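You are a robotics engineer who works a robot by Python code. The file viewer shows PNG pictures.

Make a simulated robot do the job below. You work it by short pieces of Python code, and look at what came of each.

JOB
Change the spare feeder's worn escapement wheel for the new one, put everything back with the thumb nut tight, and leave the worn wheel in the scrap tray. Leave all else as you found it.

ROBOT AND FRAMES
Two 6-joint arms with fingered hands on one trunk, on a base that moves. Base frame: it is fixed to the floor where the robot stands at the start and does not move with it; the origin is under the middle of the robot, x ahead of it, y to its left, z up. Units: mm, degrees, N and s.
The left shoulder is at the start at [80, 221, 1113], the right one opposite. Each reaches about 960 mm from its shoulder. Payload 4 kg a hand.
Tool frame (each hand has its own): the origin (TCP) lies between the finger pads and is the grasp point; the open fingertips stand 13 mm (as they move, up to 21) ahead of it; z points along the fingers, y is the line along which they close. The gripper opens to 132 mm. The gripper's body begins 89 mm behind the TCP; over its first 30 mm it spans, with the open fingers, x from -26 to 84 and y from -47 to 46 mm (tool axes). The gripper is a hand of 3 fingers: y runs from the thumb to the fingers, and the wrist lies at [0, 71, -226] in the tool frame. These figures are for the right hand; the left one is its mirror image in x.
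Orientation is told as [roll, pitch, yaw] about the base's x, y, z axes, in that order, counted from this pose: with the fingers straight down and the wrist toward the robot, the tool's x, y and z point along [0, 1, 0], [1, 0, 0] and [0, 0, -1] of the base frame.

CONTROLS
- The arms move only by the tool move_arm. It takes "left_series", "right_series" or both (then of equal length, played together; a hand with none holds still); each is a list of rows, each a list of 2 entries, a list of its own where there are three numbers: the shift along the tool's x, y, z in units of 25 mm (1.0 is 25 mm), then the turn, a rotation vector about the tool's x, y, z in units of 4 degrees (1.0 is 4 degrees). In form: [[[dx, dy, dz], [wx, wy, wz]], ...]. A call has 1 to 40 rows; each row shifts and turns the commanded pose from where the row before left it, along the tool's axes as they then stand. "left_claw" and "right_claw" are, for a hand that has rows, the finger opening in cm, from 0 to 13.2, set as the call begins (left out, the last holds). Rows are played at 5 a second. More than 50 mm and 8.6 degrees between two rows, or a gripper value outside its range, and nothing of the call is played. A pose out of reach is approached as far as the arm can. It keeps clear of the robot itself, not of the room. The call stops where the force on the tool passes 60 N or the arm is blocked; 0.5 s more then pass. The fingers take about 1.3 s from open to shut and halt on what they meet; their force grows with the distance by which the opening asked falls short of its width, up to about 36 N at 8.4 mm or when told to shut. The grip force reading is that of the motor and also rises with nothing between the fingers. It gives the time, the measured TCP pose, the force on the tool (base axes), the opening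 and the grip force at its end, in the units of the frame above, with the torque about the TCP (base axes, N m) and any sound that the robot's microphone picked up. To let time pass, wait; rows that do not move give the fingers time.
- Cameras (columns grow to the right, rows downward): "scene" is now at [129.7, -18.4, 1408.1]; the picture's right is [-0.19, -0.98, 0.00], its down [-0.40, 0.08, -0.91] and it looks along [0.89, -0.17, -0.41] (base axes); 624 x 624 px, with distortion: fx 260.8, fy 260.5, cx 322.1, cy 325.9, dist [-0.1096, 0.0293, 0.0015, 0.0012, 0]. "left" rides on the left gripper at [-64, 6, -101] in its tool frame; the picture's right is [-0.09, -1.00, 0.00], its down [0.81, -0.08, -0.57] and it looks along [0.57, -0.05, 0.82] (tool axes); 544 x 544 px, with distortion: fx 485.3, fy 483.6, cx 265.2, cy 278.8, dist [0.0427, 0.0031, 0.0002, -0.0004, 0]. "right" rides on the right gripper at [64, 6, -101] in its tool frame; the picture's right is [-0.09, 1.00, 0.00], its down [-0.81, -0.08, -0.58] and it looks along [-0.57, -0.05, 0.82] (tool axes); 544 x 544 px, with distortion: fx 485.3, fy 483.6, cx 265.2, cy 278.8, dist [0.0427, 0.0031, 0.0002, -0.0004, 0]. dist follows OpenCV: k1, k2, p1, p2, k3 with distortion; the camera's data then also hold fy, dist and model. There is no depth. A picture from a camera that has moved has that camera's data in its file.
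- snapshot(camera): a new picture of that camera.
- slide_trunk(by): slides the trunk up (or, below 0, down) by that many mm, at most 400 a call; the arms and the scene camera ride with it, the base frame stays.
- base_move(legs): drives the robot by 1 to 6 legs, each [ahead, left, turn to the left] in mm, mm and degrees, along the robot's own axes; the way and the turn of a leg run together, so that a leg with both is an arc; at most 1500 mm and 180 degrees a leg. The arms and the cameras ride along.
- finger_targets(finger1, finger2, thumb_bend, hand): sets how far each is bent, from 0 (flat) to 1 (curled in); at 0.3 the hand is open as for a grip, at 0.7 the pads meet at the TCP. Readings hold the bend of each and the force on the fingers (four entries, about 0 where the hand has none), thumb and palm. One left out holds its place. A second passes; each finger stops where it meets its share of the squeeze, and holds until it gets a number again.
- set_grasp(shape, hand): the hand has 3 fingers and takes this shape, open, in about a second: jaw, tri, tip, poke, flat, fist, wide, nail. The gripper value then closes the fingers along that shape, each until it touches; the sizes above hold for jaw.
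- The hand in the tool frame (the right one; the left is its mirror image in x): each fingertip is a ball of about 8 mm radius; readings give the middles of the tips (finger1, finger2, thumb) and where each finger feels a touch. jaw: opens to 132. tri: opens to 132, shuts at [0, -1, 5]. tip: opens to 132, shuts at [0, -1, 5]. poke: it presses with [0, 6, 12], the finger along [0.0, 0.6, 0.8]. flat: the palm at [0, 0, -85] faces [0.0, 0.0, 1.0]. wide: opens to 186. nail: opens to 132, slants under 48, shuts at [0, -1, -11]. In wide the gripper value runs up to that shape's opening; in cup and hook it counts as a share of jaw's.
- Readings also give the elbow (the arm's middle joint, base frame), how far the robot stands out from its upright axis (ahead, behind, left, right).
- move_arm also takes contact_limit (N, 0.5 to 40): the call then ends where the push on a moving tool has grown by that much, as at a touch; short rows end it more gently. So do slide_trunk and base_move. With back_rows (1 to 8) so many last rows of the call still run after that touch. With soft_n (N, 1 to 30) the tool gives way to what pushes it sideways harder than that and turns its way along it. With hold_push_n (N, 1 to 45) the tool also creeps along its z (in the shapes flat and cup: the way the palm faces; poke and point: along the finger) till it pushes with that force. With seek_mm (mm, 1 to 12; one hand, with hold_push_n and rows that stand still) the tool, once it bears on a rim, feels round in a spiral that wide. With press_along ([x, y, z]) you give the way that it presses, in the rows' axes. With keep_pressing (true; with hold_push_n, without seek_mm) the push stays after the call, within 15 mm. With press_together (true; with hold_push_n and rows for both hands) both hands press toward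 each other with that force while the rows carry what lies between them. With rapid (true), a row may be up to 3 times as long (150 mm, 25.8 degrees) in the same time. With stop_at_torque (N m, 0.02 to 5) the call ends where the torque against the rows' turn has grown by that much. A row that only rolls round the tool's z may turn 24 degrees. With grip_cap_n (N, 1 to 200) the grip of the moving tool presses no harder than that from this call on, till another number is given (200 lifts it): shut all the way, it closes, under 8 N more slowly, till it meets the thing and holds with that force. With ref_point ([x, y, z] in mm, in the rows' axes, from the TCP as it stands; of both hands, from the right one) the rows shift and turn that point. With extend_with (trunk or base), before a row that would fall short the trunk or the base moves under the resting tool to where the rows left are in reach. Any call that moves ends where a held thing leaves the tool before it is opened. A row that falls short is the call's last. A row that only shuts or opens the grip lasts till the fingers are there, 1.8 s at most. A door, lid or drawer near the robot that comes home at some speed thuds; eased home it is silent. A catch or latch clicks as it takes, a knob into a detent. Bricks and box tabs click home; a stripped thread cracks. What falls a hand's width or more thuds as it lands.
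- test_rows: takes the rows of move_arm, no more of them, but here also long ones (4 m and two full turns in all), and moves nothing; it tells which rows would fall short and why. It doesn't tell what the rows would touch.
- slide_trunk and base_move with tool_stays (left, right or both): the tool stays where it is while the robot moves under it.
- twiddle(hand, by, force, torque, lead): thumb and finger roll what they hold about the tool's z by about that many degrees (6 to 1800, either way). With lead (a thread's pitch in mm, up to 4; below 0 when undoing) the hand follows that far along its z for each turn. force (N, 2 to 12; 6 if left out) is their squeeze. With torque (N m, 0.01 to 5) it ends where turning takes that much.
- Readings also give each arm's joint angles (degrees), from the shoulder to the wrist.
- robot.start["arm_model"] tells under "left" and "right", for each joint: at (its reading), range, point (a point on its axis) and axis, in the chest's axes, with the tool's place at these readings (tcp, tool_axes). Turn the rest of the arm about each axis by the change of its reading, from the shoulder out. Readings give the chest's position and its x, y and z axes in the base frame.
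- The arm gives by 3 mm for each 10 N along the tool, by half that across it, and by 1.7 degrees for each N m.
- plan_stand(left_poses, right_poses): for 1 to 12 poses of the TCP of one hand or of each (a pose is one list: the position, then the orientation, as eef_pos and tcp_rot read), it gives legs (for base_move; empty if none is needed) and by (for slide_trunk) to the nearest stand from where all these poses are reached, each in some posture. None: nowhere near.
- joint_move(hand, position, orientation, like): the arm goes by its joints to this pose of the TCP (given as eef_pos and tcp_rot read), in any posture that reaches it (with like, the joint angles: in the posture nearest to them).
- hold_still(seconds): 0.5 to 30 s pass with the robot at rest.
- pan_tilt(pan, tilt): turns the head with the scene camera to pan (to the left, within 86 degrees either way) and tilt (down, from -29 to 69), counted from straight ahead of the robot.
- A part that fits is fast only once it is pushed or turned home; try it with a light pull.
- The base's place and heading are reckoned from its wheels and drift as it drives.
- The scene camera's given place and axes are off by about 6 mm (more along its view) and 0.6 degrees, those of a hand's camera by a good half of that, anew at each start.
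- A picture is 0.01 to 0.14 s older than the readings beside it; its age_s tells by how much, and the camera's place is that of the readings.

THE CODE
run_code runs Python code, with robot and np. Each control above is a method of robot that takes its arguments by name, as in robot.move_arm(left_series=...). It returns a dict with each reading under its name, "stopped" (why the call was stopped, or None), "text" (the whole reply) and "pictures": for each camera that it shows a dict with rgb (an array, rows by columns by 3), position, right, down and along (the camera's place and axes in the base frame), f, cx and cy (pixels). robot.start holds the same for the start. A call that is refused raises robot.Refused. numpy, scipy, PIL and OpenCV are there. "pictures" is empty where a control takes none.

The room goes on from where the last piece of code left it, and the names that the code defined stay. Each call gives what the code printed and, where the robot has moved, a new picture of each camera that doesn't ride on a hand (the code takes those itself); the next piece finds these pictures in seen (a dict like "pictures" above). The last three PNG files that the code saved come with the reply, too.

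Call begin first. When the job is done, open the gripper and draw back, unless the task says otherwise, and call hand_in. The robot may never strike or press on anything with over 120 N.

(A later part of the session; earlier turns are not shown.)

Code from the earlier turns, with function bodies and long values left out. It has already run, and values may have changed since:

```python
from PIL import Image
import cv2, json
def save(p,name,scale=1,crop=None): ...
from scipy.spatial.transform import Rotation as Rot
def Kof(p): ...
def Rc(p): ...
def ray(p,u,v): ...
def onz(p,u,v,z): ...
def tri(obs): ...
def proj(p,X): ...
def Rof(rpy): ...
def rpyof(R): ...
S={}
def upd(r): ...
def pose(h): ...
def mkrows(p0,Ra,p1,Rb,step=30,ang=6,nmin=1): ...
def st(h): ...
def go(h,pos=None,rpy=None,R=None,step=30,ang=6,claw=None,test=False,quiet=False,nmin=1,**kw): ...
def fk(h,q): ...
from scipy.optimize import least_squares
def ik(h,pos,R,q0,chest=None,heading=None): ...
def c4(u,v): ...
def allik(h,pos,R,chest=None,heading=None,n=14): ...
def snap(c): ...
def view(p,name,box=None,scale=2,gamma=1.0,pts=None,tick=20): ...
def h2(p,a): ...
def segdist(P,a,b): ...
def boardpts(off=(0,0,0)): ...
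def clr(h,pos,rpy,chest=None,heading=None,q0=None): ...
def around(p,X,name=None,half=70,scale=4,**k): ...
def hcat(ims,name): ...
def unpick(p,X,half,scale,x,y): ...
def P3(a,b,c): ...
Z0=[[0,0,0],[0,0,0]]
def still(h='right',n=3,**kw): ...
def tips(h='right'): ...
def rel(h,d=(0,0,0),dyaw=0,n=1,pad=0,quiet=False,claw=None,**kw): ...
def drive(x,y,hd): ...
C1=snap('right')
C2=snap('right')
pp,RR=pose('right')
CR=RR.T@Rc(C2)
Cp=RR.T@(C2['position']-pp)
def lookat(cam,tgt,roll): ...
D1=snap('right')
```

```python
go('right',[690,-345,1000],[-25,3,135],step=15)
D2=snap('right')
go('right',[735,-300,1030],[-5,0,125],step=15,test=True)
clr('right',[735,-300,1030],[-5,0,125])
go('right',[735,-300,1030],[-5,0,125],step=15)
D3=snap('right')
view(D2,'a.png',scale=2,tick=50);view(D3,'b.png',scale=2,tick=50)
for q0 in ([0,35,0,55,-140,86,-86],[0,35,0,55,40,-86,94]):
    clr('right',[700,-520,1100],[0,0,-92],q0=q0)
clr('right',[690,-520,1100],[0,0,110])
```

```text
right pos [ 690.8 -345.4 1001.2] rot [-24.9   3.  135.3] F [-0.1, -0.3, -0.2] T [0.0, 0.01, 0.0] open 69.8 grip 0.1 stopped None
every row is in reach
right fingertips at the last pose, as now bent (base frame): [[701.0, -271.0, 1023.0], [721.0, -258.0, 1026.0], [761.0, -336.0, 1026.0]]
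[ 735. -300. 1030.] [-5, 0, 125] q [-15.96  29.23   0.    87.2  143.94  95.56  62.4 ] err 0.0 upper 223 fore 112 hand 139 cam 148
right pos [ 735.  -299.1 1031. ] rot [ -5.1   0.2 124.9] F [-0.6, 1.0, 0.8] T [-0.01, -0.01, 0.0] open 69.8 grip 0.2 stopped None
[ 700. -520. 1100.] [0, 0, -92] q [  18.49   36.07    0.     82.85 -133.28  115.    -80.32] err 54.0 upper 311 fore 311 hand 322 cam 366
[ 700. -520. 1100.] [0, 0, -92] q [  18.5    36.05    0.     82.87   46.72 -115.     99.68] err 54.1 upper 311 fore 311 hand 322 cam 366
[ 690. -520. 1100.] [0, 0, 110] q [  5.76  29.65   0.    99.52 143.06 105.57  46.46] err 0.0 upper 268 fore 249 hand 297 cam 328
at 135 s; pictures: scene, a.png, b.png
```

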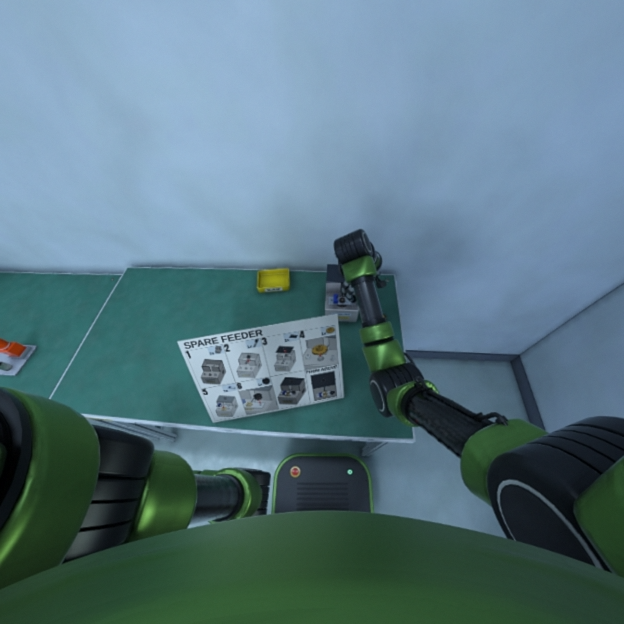

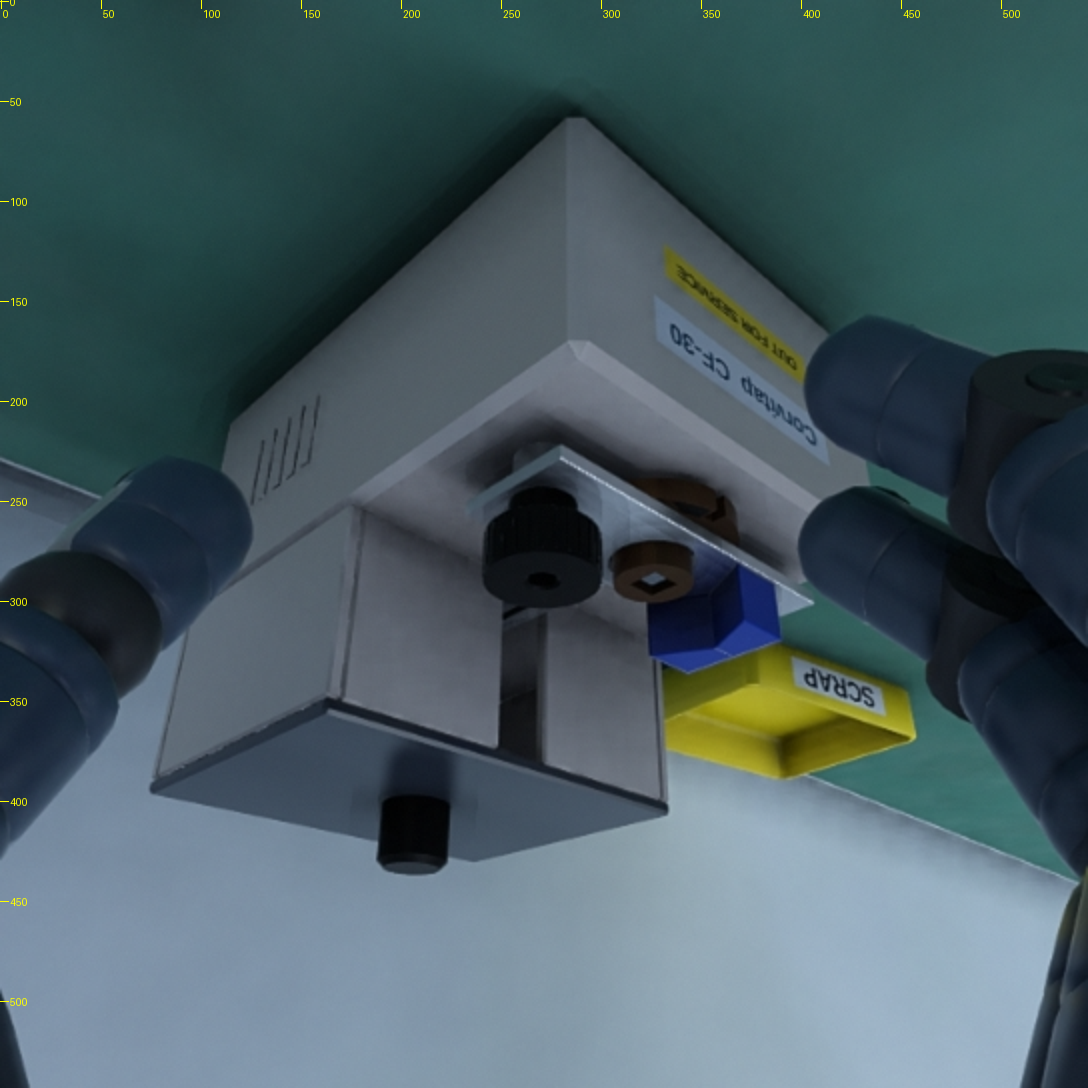

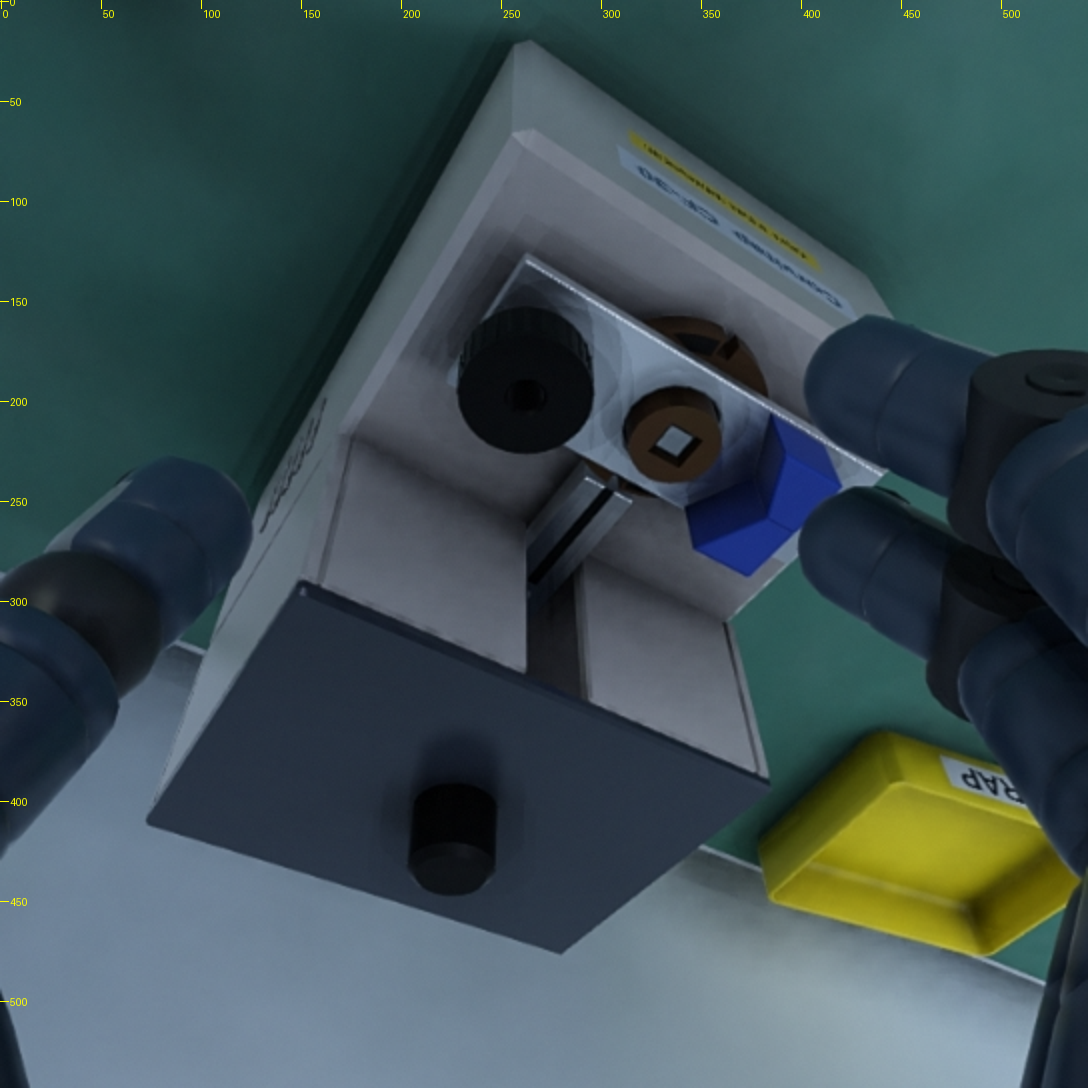

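```python
go('right',[720,-400,1060],[0,0,120],step=20)
go('right',[640,-600,1040],[0,0,115],step=25)
q=clr('right',[640,-560,1040],[0,0,-125],q0=[0,35,0,55,40,-86,94])
qa=np.array(S['right_joint angles']);c=np.array(S['chest position'])
for t in np.linspace(0,1,6): print(fk('right',qa+(q-qa)*t)[0]+c)
```

```text
right pos [ 718.3 -399.9 1059.4] rot [  0.   -0.1 119.9] F [0.1, 0.4, -0.6] T [-0.01, -0.01, 0.03] open 69.8 grip 0.0 stopped None
right pos [ 642.9 -600.6 1039.8] rot [ -0.1  -0.4 115.1] F [-0.2, 0.1, 0.2] T [-0.01, -0.03, -0.01] open 69.8 grip 0.0 stopped None
[ 640. -560. 1040.] [0, 0, -125] q [  26.17   22.54    0.    100.02   42.22 -109.23  118.19] err 0.0 upper 331 fore 331 hand 344 cam 396
[ 642.35 -600.89 1041.21]
[ 742.82 -717.16 1158.05]
[ 806.78 -696.51 1292.69]
[ 840.94 -585.95 1293.05]
[ 797.42 -525.14 1156.6 ]
[ 640.27 -560.56 1040.89]
at 140 s; pictures: scene
```

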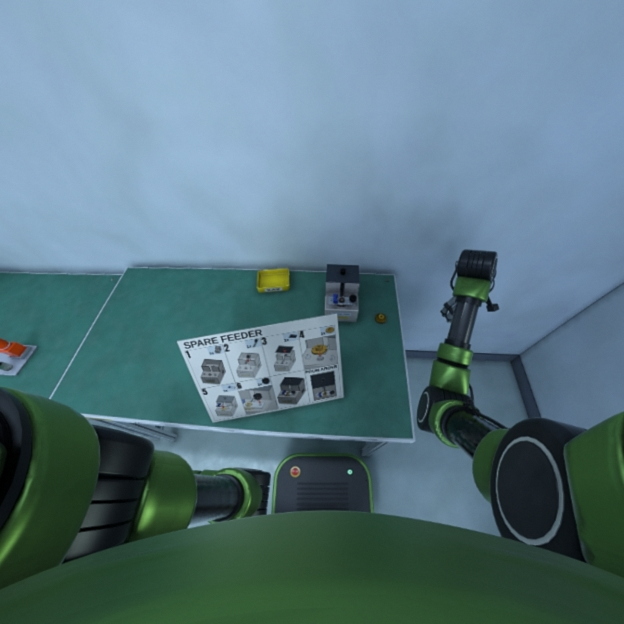

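```python
try:
    r=upd(robot.joint_move(hand='right',position=[660,-540,1030],orientation=[0,0,-125],like=list(map(float,q))))
    st('right');print(S['right_joint angles'])
except robot.Refused as e: print(e)
```

```text
right pos [ 659.5 -540.8 1030. ] rot [   0.    0. -125.] F [-0.2, -0.3, 0.2] T [-0.01, -0.02, 0.01] open 69.8 grip 0.0 stopped None
[23.2, 23.1, 0.0, 97.6, 40.9, -106.0, 118.7]
at 145 s; pictures: scene
```

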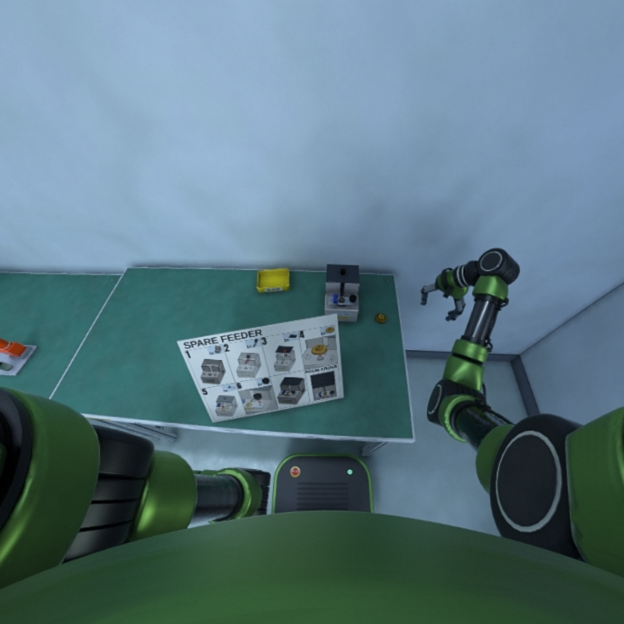

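```python
CMD=[np.array([660,-540,1030.]),Rof([0,0,-125])]
LOG=[]
def mv(pos=None,rpy=None,d=None,yaw=None,step=20,ang=6,claw=None,pad=0,quiet=False,nmin=1,R=None,**kw):
    p0,Ra=CMD
    p1=p0.copy() if pos is None else np.array(pos,float)
    if d is not None: p1=p1+np.array(d,float)
    if yaw is not None: rpy=[0,0,yaw]
    Rb=R if R is not None else (Ra if rpy is None else Rof(rpy))
    rows=mkrows(p0,Ra,p1,Rb,step,ang,nmin)+[Z0]*pad
    while rows:
        a={'right_series':rows[:40]}; rows=rows[40:]
        if claw is not None: a['right_claw']=claw
        r=upd(robot.move_arm(**a,**kw))
        if r['stopped']: break
    pm,Rm=pose('right')
    if r['stopped']:
        v=p1-p0
        if np.linalg.norm(v)>.3: t=np.clip((pm-p0)@v/(v@v),0,1)
        else:
            rv=Rot.from_matrix(Ra.T@Rb).as_rotvec(); t=np.clip(Rot.from_matrix(Ra.T@Rm).as_rotvec()@rv/max(rv@rv,1e-9),0,1)
        CMD[0]=p0+t*v; CMD[1]=Ra@Rot.from_rotvec(t*Rot.from_matrix(Ra.T@Rb).as_rotvec()).as_matrix()
    else: CMD[0]=p1;CMD[1]=Rb
    LOG.append(pm-CMD[0])
    if not quiet:
        print('cmd',CMD[0],rpyof(CMD[1]),'dev',pm-CMD[0],np.degrees(Rot.from_matrix(Rm@CMD[1].T).as_rotvec()),'F',S['right_ft_force'],'T',S['right_torque'],'open',S['right_opening'],'grip',S['right_finger_force'],'STOP '+r['stopped'][:70] if r['stopped'] else '')
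        for l in r['text'].split('\n'):
            if any(w in l.lower() for w in('sound','heard','short','click','micro')): print('   !',l)
    return r
def shot():
    p=snap('right'); p['cmd']=(CMD[0].copy(),CMD[1].copy()); p['meas']=pose('right'); return p
mv([720,-380,1050],yaw=-110)
mv([755,-250,1040],yaw=-92,pad=2)
E1=shot();view(E1,'a.png',scale=2,tick=50,gamma=.8)
print(S['chest position'],S['right_joint angles'])
```

```text
cmd [ 720. -380. 1050.] [   0.    0. -110.] dev [ 0.6 -1.1  1.2] [0.03 0.09 0.1 ] F [0.0, -0.1, 0.5] T [0.01, 0.02, 0.02] open 69.8 grip 0.1 
cmd [ 755. -250. 1040.] [  0.   0. -92.] dev [-1.5  1.1 -0.1] [ 0.   0.1 -0. ] F [-0.7, 0.2, -1.1] T [-0.03, 0.01, 0.03] open 69.8 grip 0.0 
[84.6, -182.5, 1446.2] [-7.9, 38.3, 0.0, 73.7, 40.1, -100.6, 111.8]
at 149 s; pictures: scene, a.png
```

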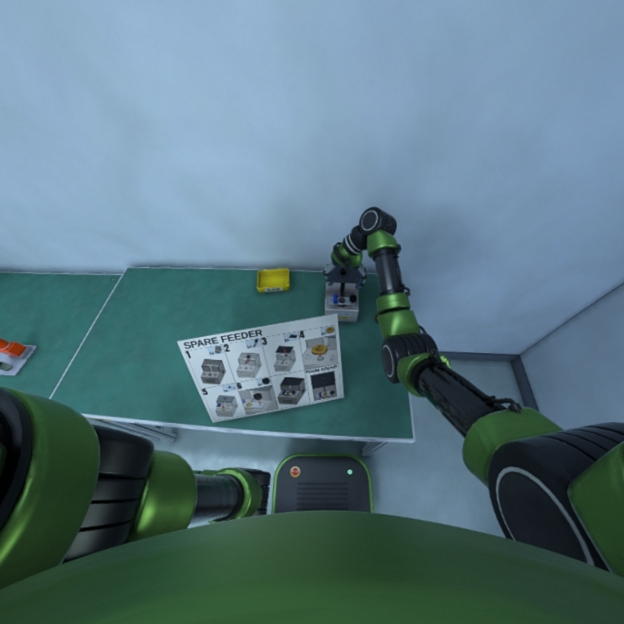

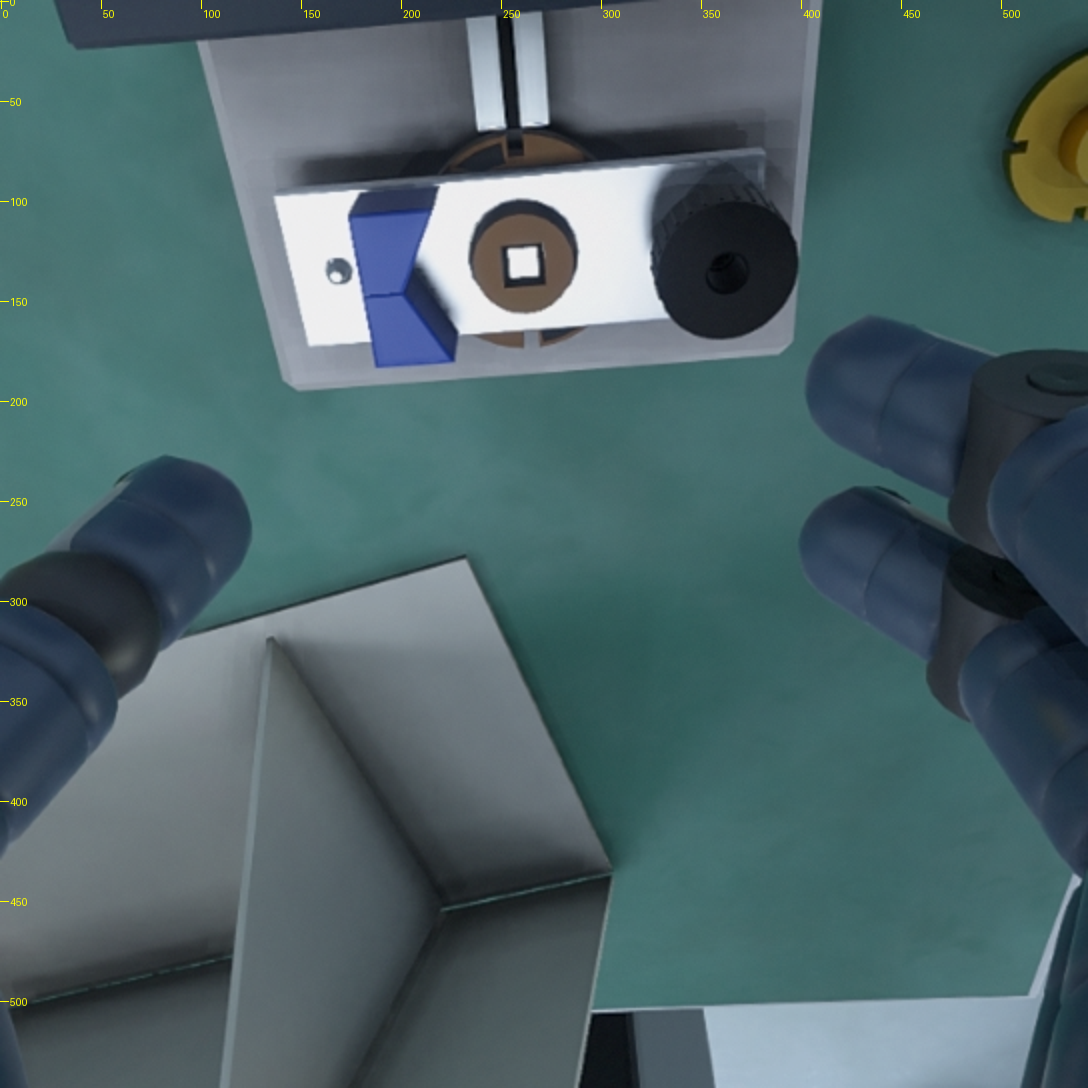

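```python
mv([750,-245,990],yaw=-92,pad=2); E2=shot()
mv([745,-300,1020],yaw=-115,pad=2); E3=shot()
mv([740,-205,1020],yaw=-80,pad=2); E4=shot()
view(E2,'a.png',(60,0,480,300),scale=3,gamma=.8);view(E3,'b.png',(60,0,480,300),scale=3,gamma=.8);view(E4,'c.png',(60,0,480,300),scale=3,gamma=.8)
```

```text
cmd [ 750. -245.  990.] [  0.   0. -92.] dev [-1.  -0.5  0.8] [-0.09  0.2  -0.  ] F [0.3, -0.2, -1.0] T [0.02, 0.01, -0.01] open 69.8 grip 0.0 
cmd [ 745. -300. 1020.] [   0.    0. -115.] dev [ 0.4 -1.   0.5] [ 0.04  0.31 -0.1 ] F [0.4, 0.1, -0.1] T [0.0, 0.0, -0.02] open 69.8 grip 0.0 
cmd [ 740. -205. 1020.] [  0.   0. -80.] dev [-0.6 -0.4  0.4] [-0.23  0.16  0.1 ] F [0.4, 0.4, -0.2] T [-0.02, 0.0, 0.02] open 69.8 grip 0.1
at 154 s; pictures: scene, a.png, b.png, c.png
```

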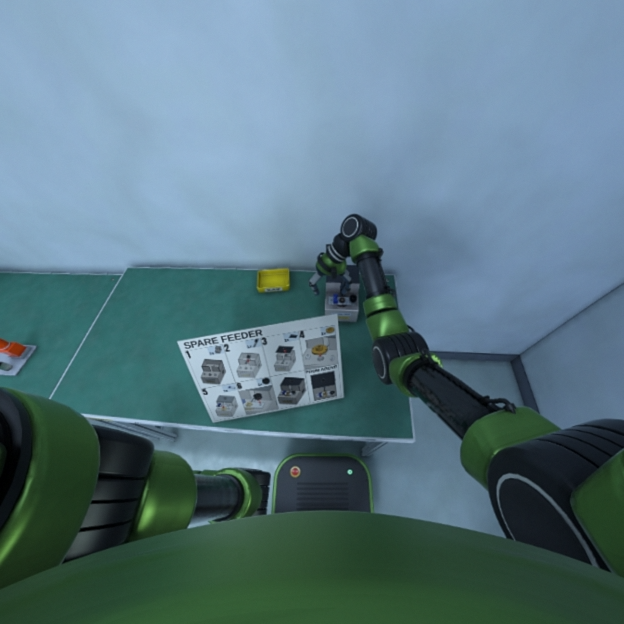

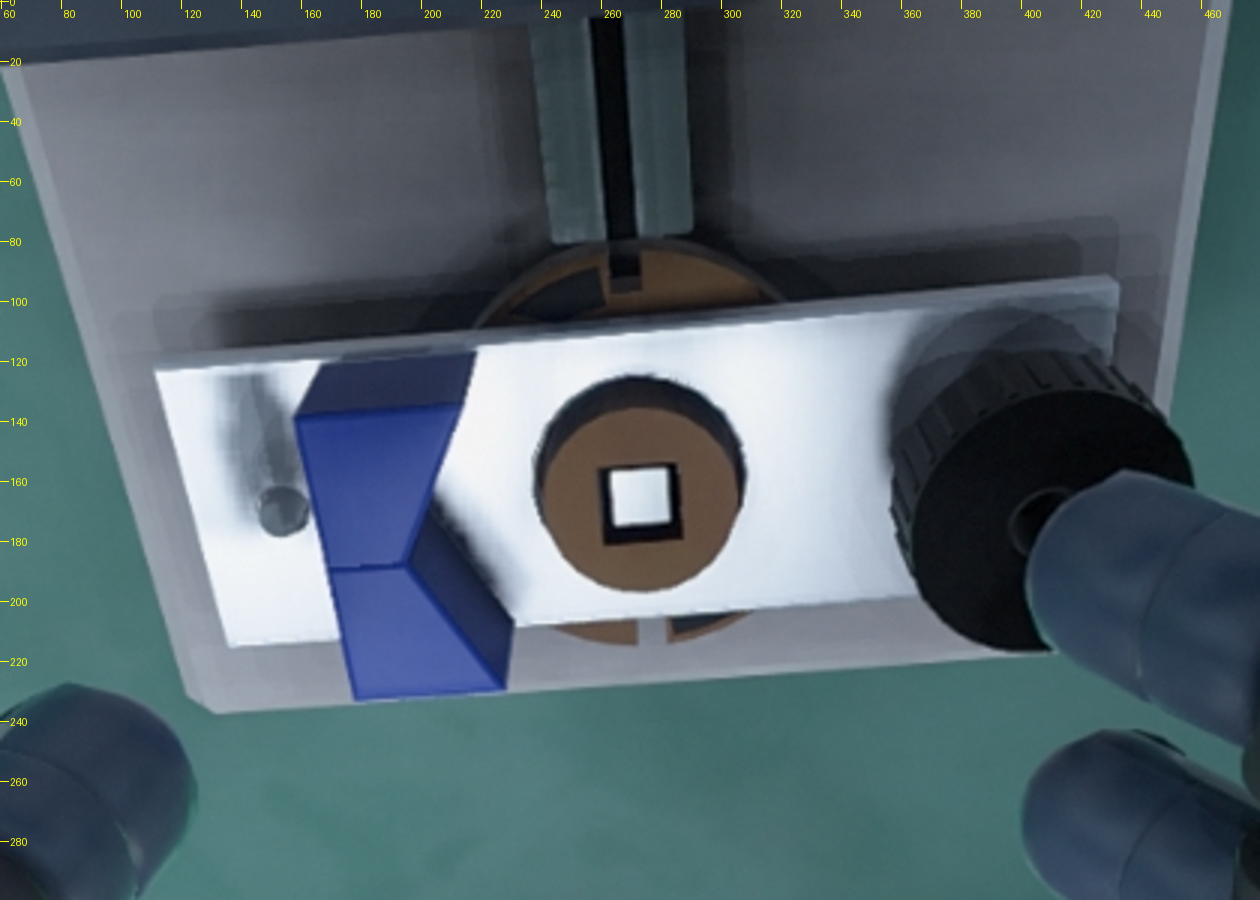

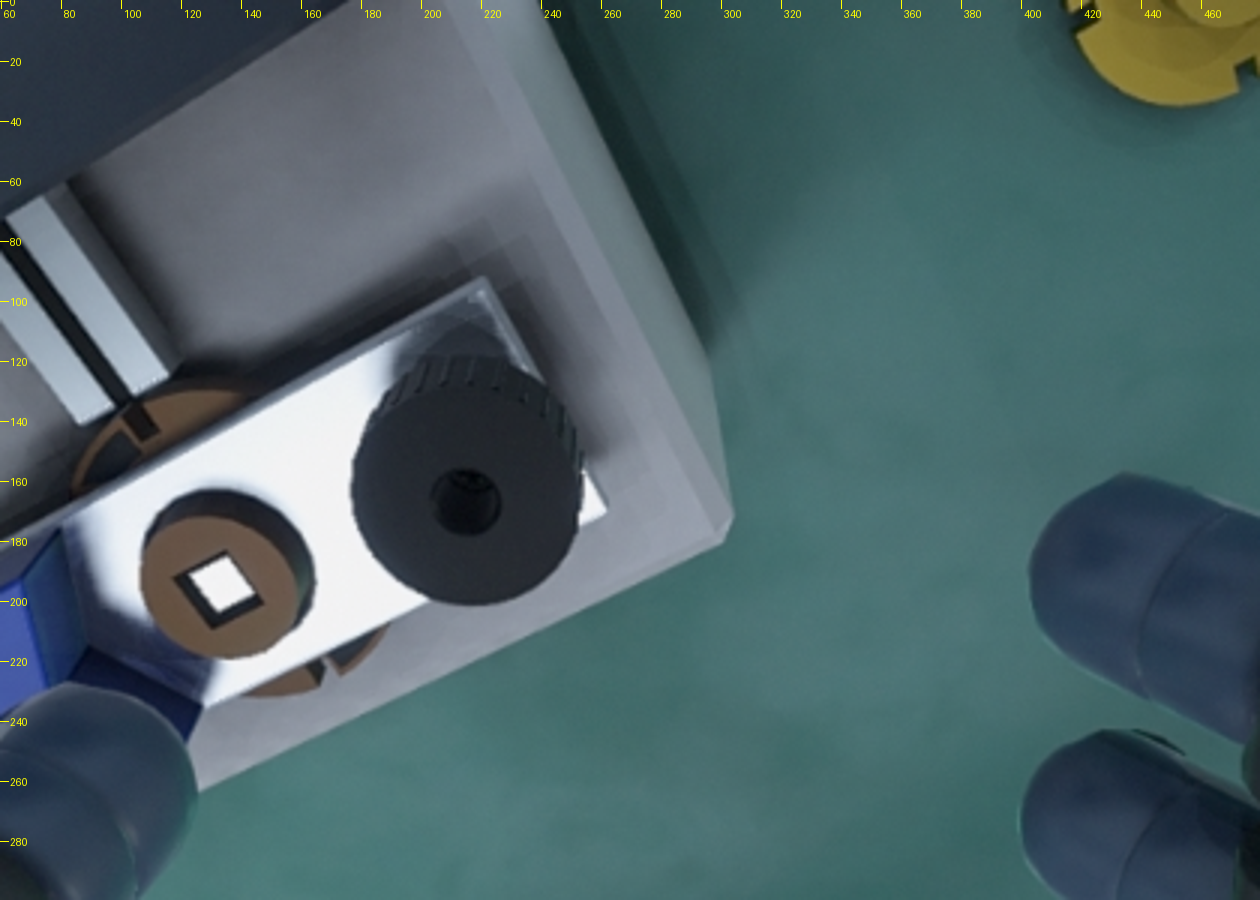

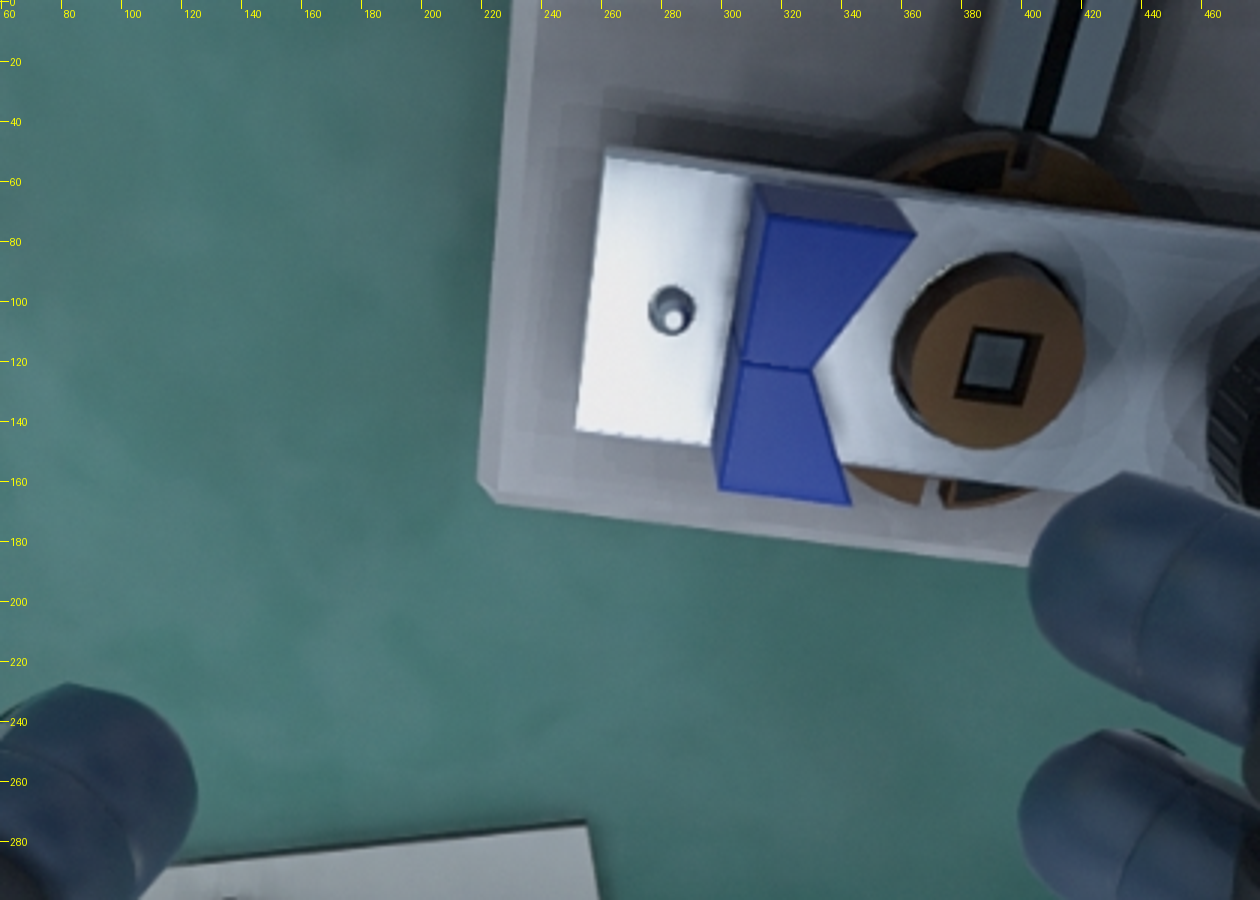

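```python
def pk(d,s,o=(0,0)): return {k:(o[0]+v[0]/s-.5,o[1]+v[1]/s-.5) for k,v in d.items()}
OBS=[(E1,pk(dict(tBL=(350,215),tBR=(432,209),tMR=(403,293),tML=(364,296),tFL=(376,367),tFR=(454,362),pBL=(274,197),pFL=(309,347),hBL=(502,246),hBR=(544,244),hFR=(545,285),hFL=(505,288),nut=(727,273)),2)),
(E2,pk(dict(tBL=(295,417),tBR=(460,404),tMR=(408,565),tML=(329,568),tFL=(355,701),tFR=(506,689),pBL=(155,372),pFL=(229,647),pBR=(1119,291),hBL=(598,467),hBR=(679,462),hFR=(683,539),hFL=(604,545)),3,(60,0))),
(E3,pk(dict(pBR=(487,291),pFR=(608,510),hBL=(172,578),hBR=(226,549),hFR=(265,602),hFL=(213,630),nut=(466,503)),3,(60,0))),
(E4,pk(dict(tBL=(767,214),tBR=(917,233),tMR=(811,370),tML=(742,362),tFL=(719,490),tFR=(851,506),pBL=(606,157),pFL=(576,429),hBL=(973,327),hBR=(1043,335),hFR=(1022,406),hFL=(953,398)),3,(60,0))),
(D3,pk(dict(tFR=(785,452),tFL=(842,486),tMR=(767,517),tBR=(693,547),tBL=(749,576),pFR=(526,261),hFR=(674,421),hFL=(700,438),hBL=(675,466),hBR=(648,449),nut=(525,396)),2)),
(D2,pk(dict(tFR=(745,628),tFL=(781,639),tMR=(716,645),tBR=(649,657),tBL=(689,672),pFR=(561,459),pFL=(814,602),nut=(543,579),hFR=(651,570),hFL=(671,577),hBL=(653,592),hBR=(633,584)),2))]
for p,_ in OBS[:4]:
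    pm,Rm=p['meas']; print(Rm.T@(p['position']-pm), np.degrees(Rot.from_matrix(CR.T@Rm.T@Rc(p)).as_rotvec()))
Cp0=np.mean([p['meas'][1].T@(p['position']-p['meas'][0]) for p,_ in OBS[:4]],0)
CR0=Rot.from_matrix([p['meas'][1].T@Rc(p) for p,_ in OBS[:4]]).mean().as_matrix()
KK=Kof(E1);DD=np.array(E1['dist'],float)
def toolpose(p):
    R=Rc(p)@CR0.T; t=p['position']-R@Cp0
    if 'cmd' in p: return (t+p['cmd'][0])/2,R
    return t,R
def prj(t,R,cp,cR,X):
    Y=(np.atleast_2d(X)-(t+R@cp))@(R@cR)
    return cv2.projectPoints(Y,np.zeros(3),np.zeros(3),KK,DD)[0][:,0]
names=sorted({k for _,d in OBS for k in d})
X0=np.array([tri([(p,*d[n]) for p,d in OBS if n in d])[0] for n in names])
def unp(x):
    cp=Cp0+x[:3];cR=CR0@Rot.from_rotvec(np.radians(x[3:6])).as_matrix()
    V=x[6:6+6*len(OBS)].reshape(-1,6);X=x[6+6*len(OBS):].reshape(-1,3);return cp,cR,V,X
def res(x):
    cp,cR,V,X=unp(x);o=[x[:3]/3,x[3:6]/.35]
    for (p,d),v in zip(OBS,V):
        t,R=toolpose(p);t=t+v[:3];R=Rot.from_rotvec(np.radians(v[3:])).as_matrix()@R
        o+=[v[:3]/(.5 if 'cmd' in p else .8),v[3:]/.12,((prj(t,R,cp,cR,X[[names.index(k) for k in d]])-np.array(list(d.values())))/.4).ravel()]
    return np.concatenate(o)
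s=least_squares(res,np.r_[np.zeros(6+6*len(OBS)),X0.ravel()],loss='soft_l1')
cp,cR,V,X=unp(s.x);print('handeye',s.x[:6],'sd',np.sqrt(np.diag(np.linalg.inv(s.jac.T@s.jac)))[:6],'rms',np.sqrt(np.mean(s.fun**2)));print(V)
M=dict(zip(names,X))
for n in names: print(n,M[n])
```

```text
[  65.2     6.72 -102.51] [-0.09  0.12  0.15]
[  63.36    5.26 -101.21] [0.   0.07 0.08]
[  63.59    6.69 -101.52] [ 0.12  0.01 -0.15]
[  65.16    4.91 -101.31] [-0.03  0.02  0.05]
handeye [-0.82  0.74 -0.63  0.06  0.07 -0.04] sd [1.15 0.83 2.46 0.23 0.23 0.24] rms 1.4810029259754485
[[-0.19  0.42  0.32  0.02 -0.02  0.06]
 [ 0.    0.05  0.29 -0.01  0.01 -0.08]
 [-0.01 -0.16 -0.59 -0.03  0.03  0.04]
 [ 0.18 -0.24 -0.27  0.02 -0.01 -0.01]
 [ 0.1   0.14  0.39  0.02 -0.01 -0.02]
 [-0.03 -0.14 -0.11 -0.02  0.    0.  ]]
hBL [ 759.19 -245.2   950.9 ]
hBR [ 758.77 -253.37  951.11]
hFL [ 750.82 -244.76  950.73]
hFR [ 750.49 -252.93  950.85]
nut [ 753.17 -286.91  964.72]
pBL [ 772.22 -201.98  944.65]
pBR [ 767.68 -297.56  944.73]
pFL [ 741.32 -200.67  944.95]
pFR [ 737.28 -295.97  945.21]
tBL [ 771.19 -218.91  960.96]
tBR [ 770.69 -234.42  961.48]
tFL [ 741.49 -217.54  961.19]
tFR [ 740.68 -233.15  961.02]
tML [ 755.95 -218.29  960.39]
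tMR [ 755.66 -225.94  960.81]
at 154 s; pictures: none, as the robot has not moved
```

```python
for p,_ in OBS[:4]:
    pm,Rm=p['cmd']; print(Rm.T@(p['position']-pm))
HE=[cp,cR]
def tray_(u,v):
    n=cv2.undistortPointsIter(np.array([[[u,v]]],float),KK,DD,None,None,(3,100,1e-9))[0,0]
    return HE[0],HE[1]@np.array([n[0],n[1],1.])
def tool_onz(u,v,z):
    o,d=tray_(u,v);return o+d*(z-o[2])/d[2]
def pnp(model,px):
    ok,rv,tv=cv2.solvePnP(np.array(model,float),np.array(px,float),KK,DD,flags=cv2.SOLVEPNP_SQPNP)
    rv,tv=cv2.solvePnPRefineLM(np.array(model,float),np.array(px,float),KK,DD,rv,tv)
    R=cv2.Rodrigues(rv)[0];return HE[0]+HE[1]@tv.ravel(),HE[1]@R
# hub centre in the tool frame while held
g=[(150+(x-750)/3-.5,110+y/3-.5) for x,y in [(1096,358),(1187,398),(1141,474),(1052,436)]]
for z in (0,2,4): 
    c=np.array([tool_onz(u,v,z) for u,v in g]);print(z,c.mean(0),[round(np.linalg.norm(c[i]-c[i-1]),2) for i in range(4)])
mv([735,-330,1030],yaw=-92)
mv([735,-406,990],yaw=-92)
mv([738,-404,915],yaw=-92,pad=2,claw=4)
W1=shot();view(W1,'a.png',scale=2,tick=50,gamma=.8)
```

```text
[  63.84    5.68 -102.3 ]
[  62.73    5.61 -101.8 ]
[  64.89    7.37 -101.7 ]
[  64.86    4.74 -101.5 ]
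0 [1.13 2.74 0.  ] [np.float64(8.23), np.float64(8.29), np.float64(8.29), np.float64(8.35)]
2 [-0.09  2.66  2.  ] [np.float64(8.39), np.float64(8.45), np.float64(8.45), np.float64(8.52)]
4 [-1.31  2.59  4.  ] [np.float64(8.55), np.float64(8.61), np.float64(8.61), np.float64(8.68)]
cmd [ 735. -330. 1030.] [  0.   0. -92.] dev [ 0.4 -1.2 -1.7] [0.  0.1 0.1] F [-0.8, 0.5, 0.1] T [0.04, -0.02, -0.03] open 69.8 grip 0.1 
cmd [ 735. -406.  990.] [  0.   0. -92.] dev [ 0.  -0.9 -0.1] [0.  0.1 0.1] F [-0.3, 0.8, -0.6] T [-0.02, -0.01, 0.0] open 69.8 grip 0.1 
cmd [ 738. -404.  915.] [  0.   0. -92.] dev [-1.5 -1.4  0.6] [-0.1  0.1  0.1] F [0.1, 0.2, 0.7] T [0.0, -0.01, -0.01] open 39.0 grip 0.0
at 159 s; pictures: scene, a.png
```

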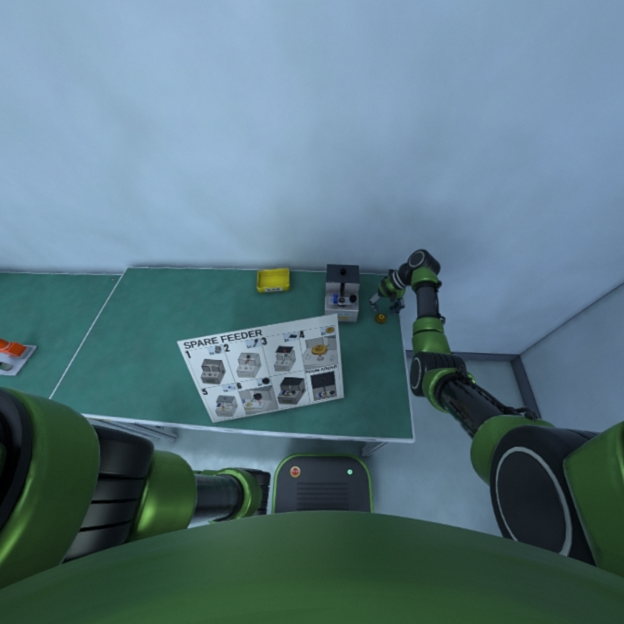

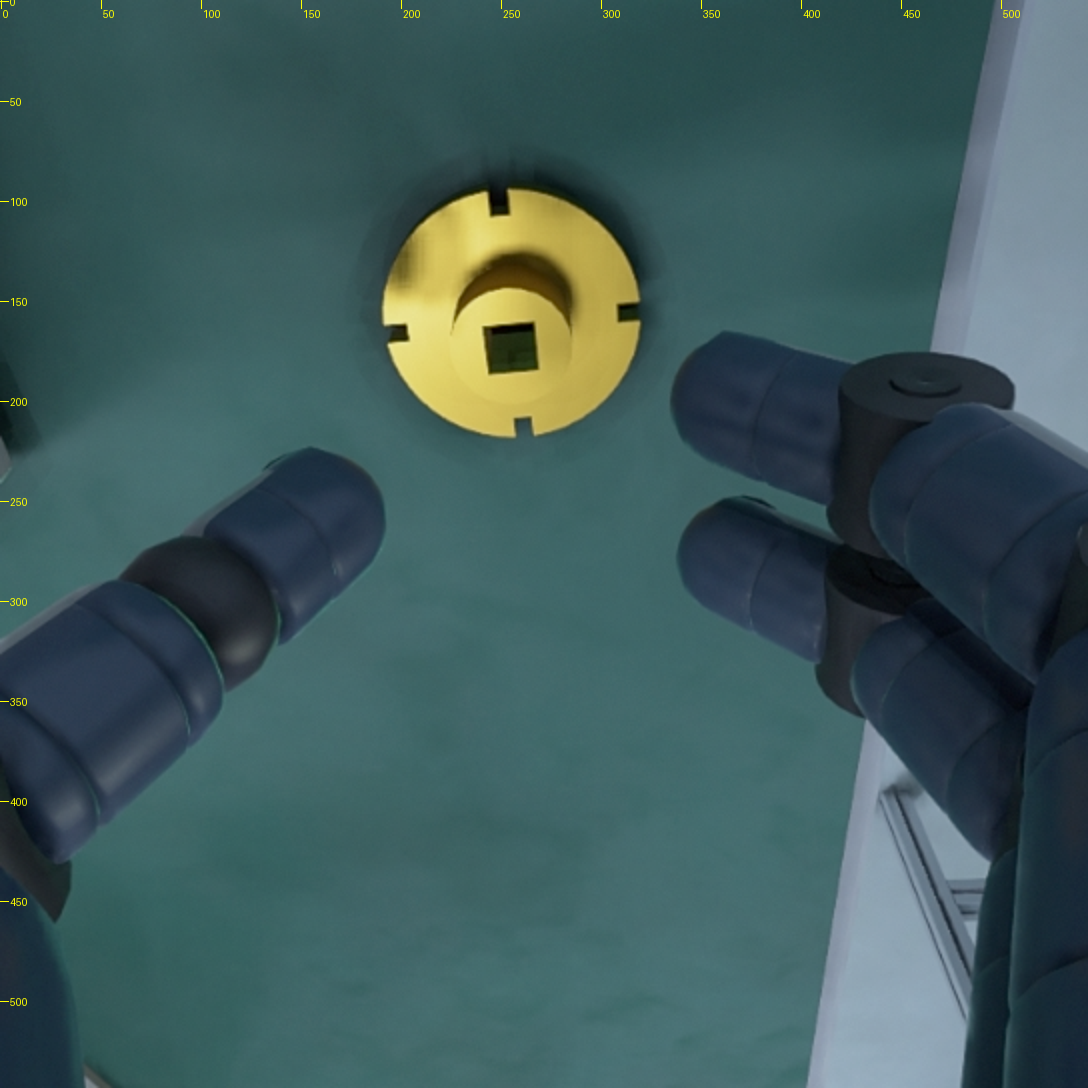

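```python
def w_onz(p,u,v,z,use='cmd'):
    t,R=p['cmd']
    if use=='mix':
        t=(2*t+p['meas'][0]+(p['position']-R@Cp0))/4
    o,d=tray_(u,v);o=t+R@o;d=R@d;return o+d*(z-o[2])/d[2]
def sqinfo(c):
    c=np.array(c);a=[np.degrees(np.arctan2(*(c[i]-c[i-1])[1::-1])) for i in range(4)]
    return c.mean(0),np.mean([np.linalg.norm(c[i]-c[i-1]) for i in range(4)]),np.mean([(x+45)%90-45 for x in a])
c=[w_onz(W1,x/2-.5,y/2-.5,868.5) for x,y in [(484,326),(534,322),(538,369),(489,374)]];print(sqinfo(c))
WN=sqinfo(c)[0]
HUB=np.array([0,2.7,0])
mv(np.r_[(WN-CMD[1]@HUB)[:2],880],claw=2.6,pad=3)
mv(d=(0,0,-14),step=.7,contact_limit=2.5)
mv(d=(0,0,1.0))
W2=shot()
r=upd(robot.twiddle(hand='right',by=90,force=4)); print(r['text'])
W3=shot()
hcat([view(p,None,(150,110,400,340),scale=3) for p in (W2,W3)],'a.png')
```

```text
(array([ 739.8 , -401.77,  868.5 ]), np.float64(8.122586285509612), np.float64(-2.2532636936167627))
cmd [ 739.9  -399.07  880.  ] [  0.   0. -92.] dev [-0.9  -1.83  0.8 ] [-0.1  0.1  0.1] F [1.0, -0.4, -0.2] T [0.0, 0.0, -0.02] open 25.5 grip 0.1 
cmd [ 739.9  -399.07  869.7 ] [  0.   0. -92.] dev [ 0.1  -0.23  0.  ] [-0.1  0.1  0.1] F [-0.1, 0.0, 0.2] T [0.04, 0.03, 0.03] open 25.9 grip 0.0 STOP stopped in row 17 (right hand): the force on the tool changed by as mu
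cmd [ 739.9  -399.07  870.7 ] [  0.   0. -92.] dev [-0.1  -0.23 -0.9 ] [-0.1  0.1  0.1] F [-0.2, 0.0, -1.1] T [0.01, 0.03, -0.03] open 25.9 grip 0.1 
t: 177.5
left_eef_pos: [153.9, 368.7, 807.0]
left_tcp_rot: [10.0, -25.8, 66.0]
left_ft_force: [-0.3, 0.4, -0.6]
left_mean force: [-0.11, -0.13, 0.07]
left_torque: [0.0, 0.01, 0.03]
left_opening: 132.1
left_finger_force: 0.1
left_shape: jaw
left_bend: [0.3, 0.3, 0.3]
left_finger forces: [0.1, 0.0, 0.0, 0.0, 0.1, 0.1]
left_fingertips: [[-11.5, 74.3, 5.3], [12.4, 74.2, 5.1], [-0.3, -74.8, 4.7]]
left_joint angles: [87.5, -14.7, 0.0, 105.4, -12.6, -101.1, -17.5]
left_elbow: [156.4, -15.3, 1070.5]
right_eef_pos: [739.0, -398.5, 872.1]
right_tcp_rot: [-0.2, 0.0, -121.7]
right_ft_force: [-0.7, -0.4, 0.6]
right_mean force: [0.14, 0.04, -0.15]
right_torque: [-0.03, -0.01, -0.04]
right_opening: 18.8
right_finger_force: 0.0
right_shape: tip
right_bend: [0.65, 0.64, 0.65]
right_finger forces: [0.0, 0.0, 0.0, 0.0, 0.0, 0.0]
right_fingertips: [[11.5, 17.5, 5.1], [-11.7, 18.4, 4.5], [-0.7, -18.4, 4.1]]
right_joint angles: [6.0, 26.0, 0.0, 65.9, 36.9, -75.3, 111.4]
right_elbow: [358.0, -424.1, 1123.5]
trunk travel left (down, up): [-698.0, 142.0]
robot x, y, heading: [85.4, -182.3, 0.3]
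stands out: [735.0, 290.0, 631.0, 339.0]
chest position: [84.6, -181.6, 1445.0]
chest axes: [[1.0, 0.001, -0.0018], [-0.001, 1.0, -0.0002], [0.0018, 0.0002, 1.0]]
head pan, tilt: [0.1, 58.0]
fingers rolled: 90.0
strokes: 2
at 178 s; pictures: scene, a.png
```

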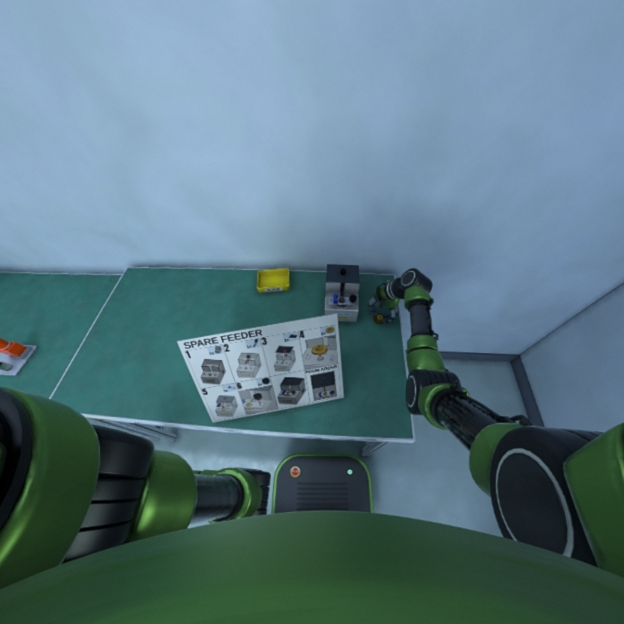

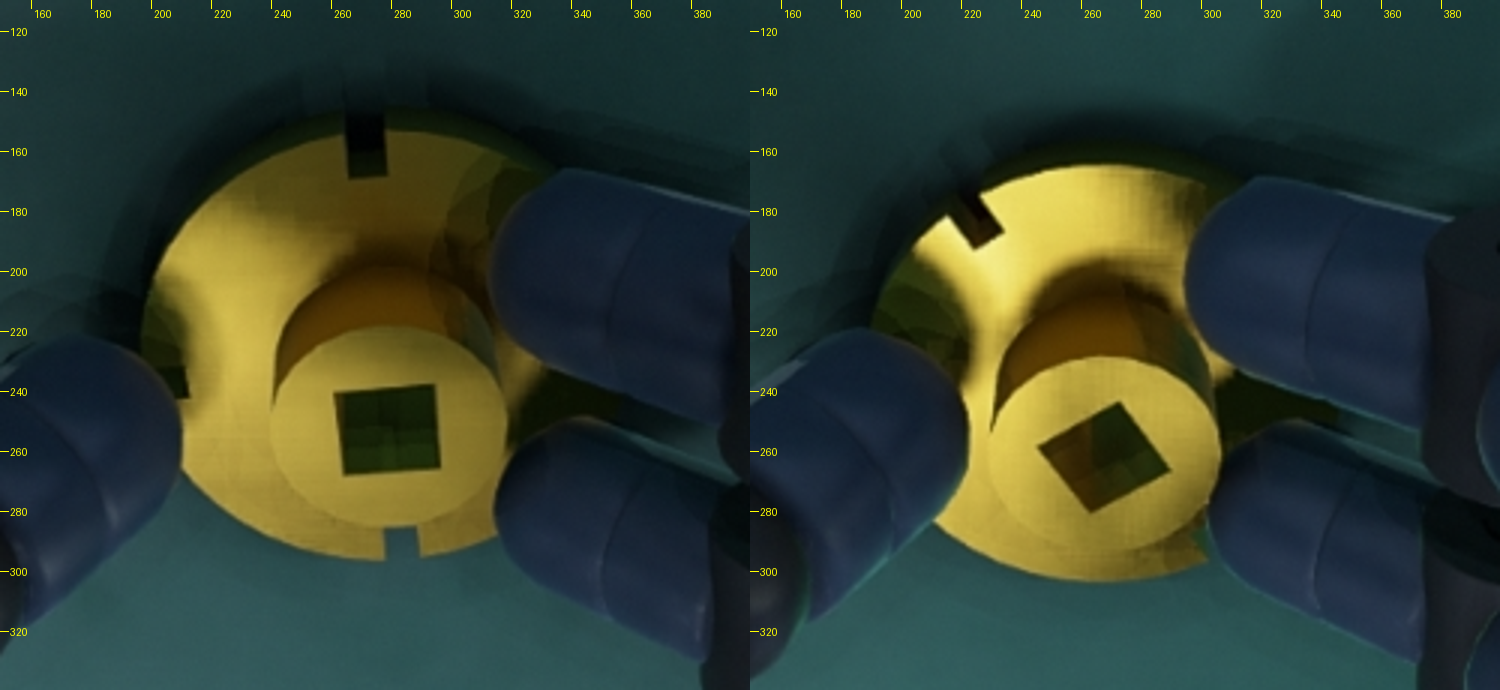

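```python
CMD[1]=Rof([0,0,-122]); CMD[0]=np.array([739.9,-399.1,871.3])
mv(claw=3.0,pad=4); mv(d=(0,0,40)); mv(yaw=-92,pad=1)
W4=shot()
def tool_onx(u,v,x):
    o,d=tray_(u,v);return o+d*(x-o[0])/d[0]
print('f1 distal joint (open 11)',tool_onx(805/2,383/2,22),' middle joint',tool_onx(1065/2,542/2,23))
print('thumb distal',tool_onx(300/2,595/2,0),' thumb mid',tool_onx(10/2,710/2,12))
print('f1 distal joint (open 39)',tool_onx(925/2,380/2,22))
view(W4,'a.png',scale=2,tick=50,gamma=.8)
```

```text
cmd [ 739.9 -399.1  871.3] [   0.    0. -122.] dev [-0.9  0.6  0.8] [0.11 0.17 0.3 ] F [0.0, 0.1, 0.3] T [-0.02, -0.04, 0.02] open 28.7 grip 0.0 
cmd [ 739.9 -399.1  911.3] [   0.    0. -122.] dev [-2.1  0.1 -1.4] [0.14 0.03 0.3 ] F [-0.3, 0.5, 0.3] T [-0.04, 0.01, 0.02] open 28.7 grip 0.1 
cmd [ 739.9 -399.1  911.3] [  0.   0. -92.] dev [-0.1  1.2 -0.2] [-0.2   0.11  0.2 ] F [0.5, -0.2, 0.0] T [-0.02, -0.05, 0.0] open 28.7 grip 0.0 
f1 distal joint (open 11) [ 22.    28.93 -17.2 ]  middle joint [ 23.    39.37 -47.03]
thumb distal [  0.   -25.16 -15.13]  thumb mid [ 12.   -40.17 -44.38]
f1 distal joint (open 39) [ 22.    39.46 -18.76]
at 182 s; pictures: scene, a.png
```

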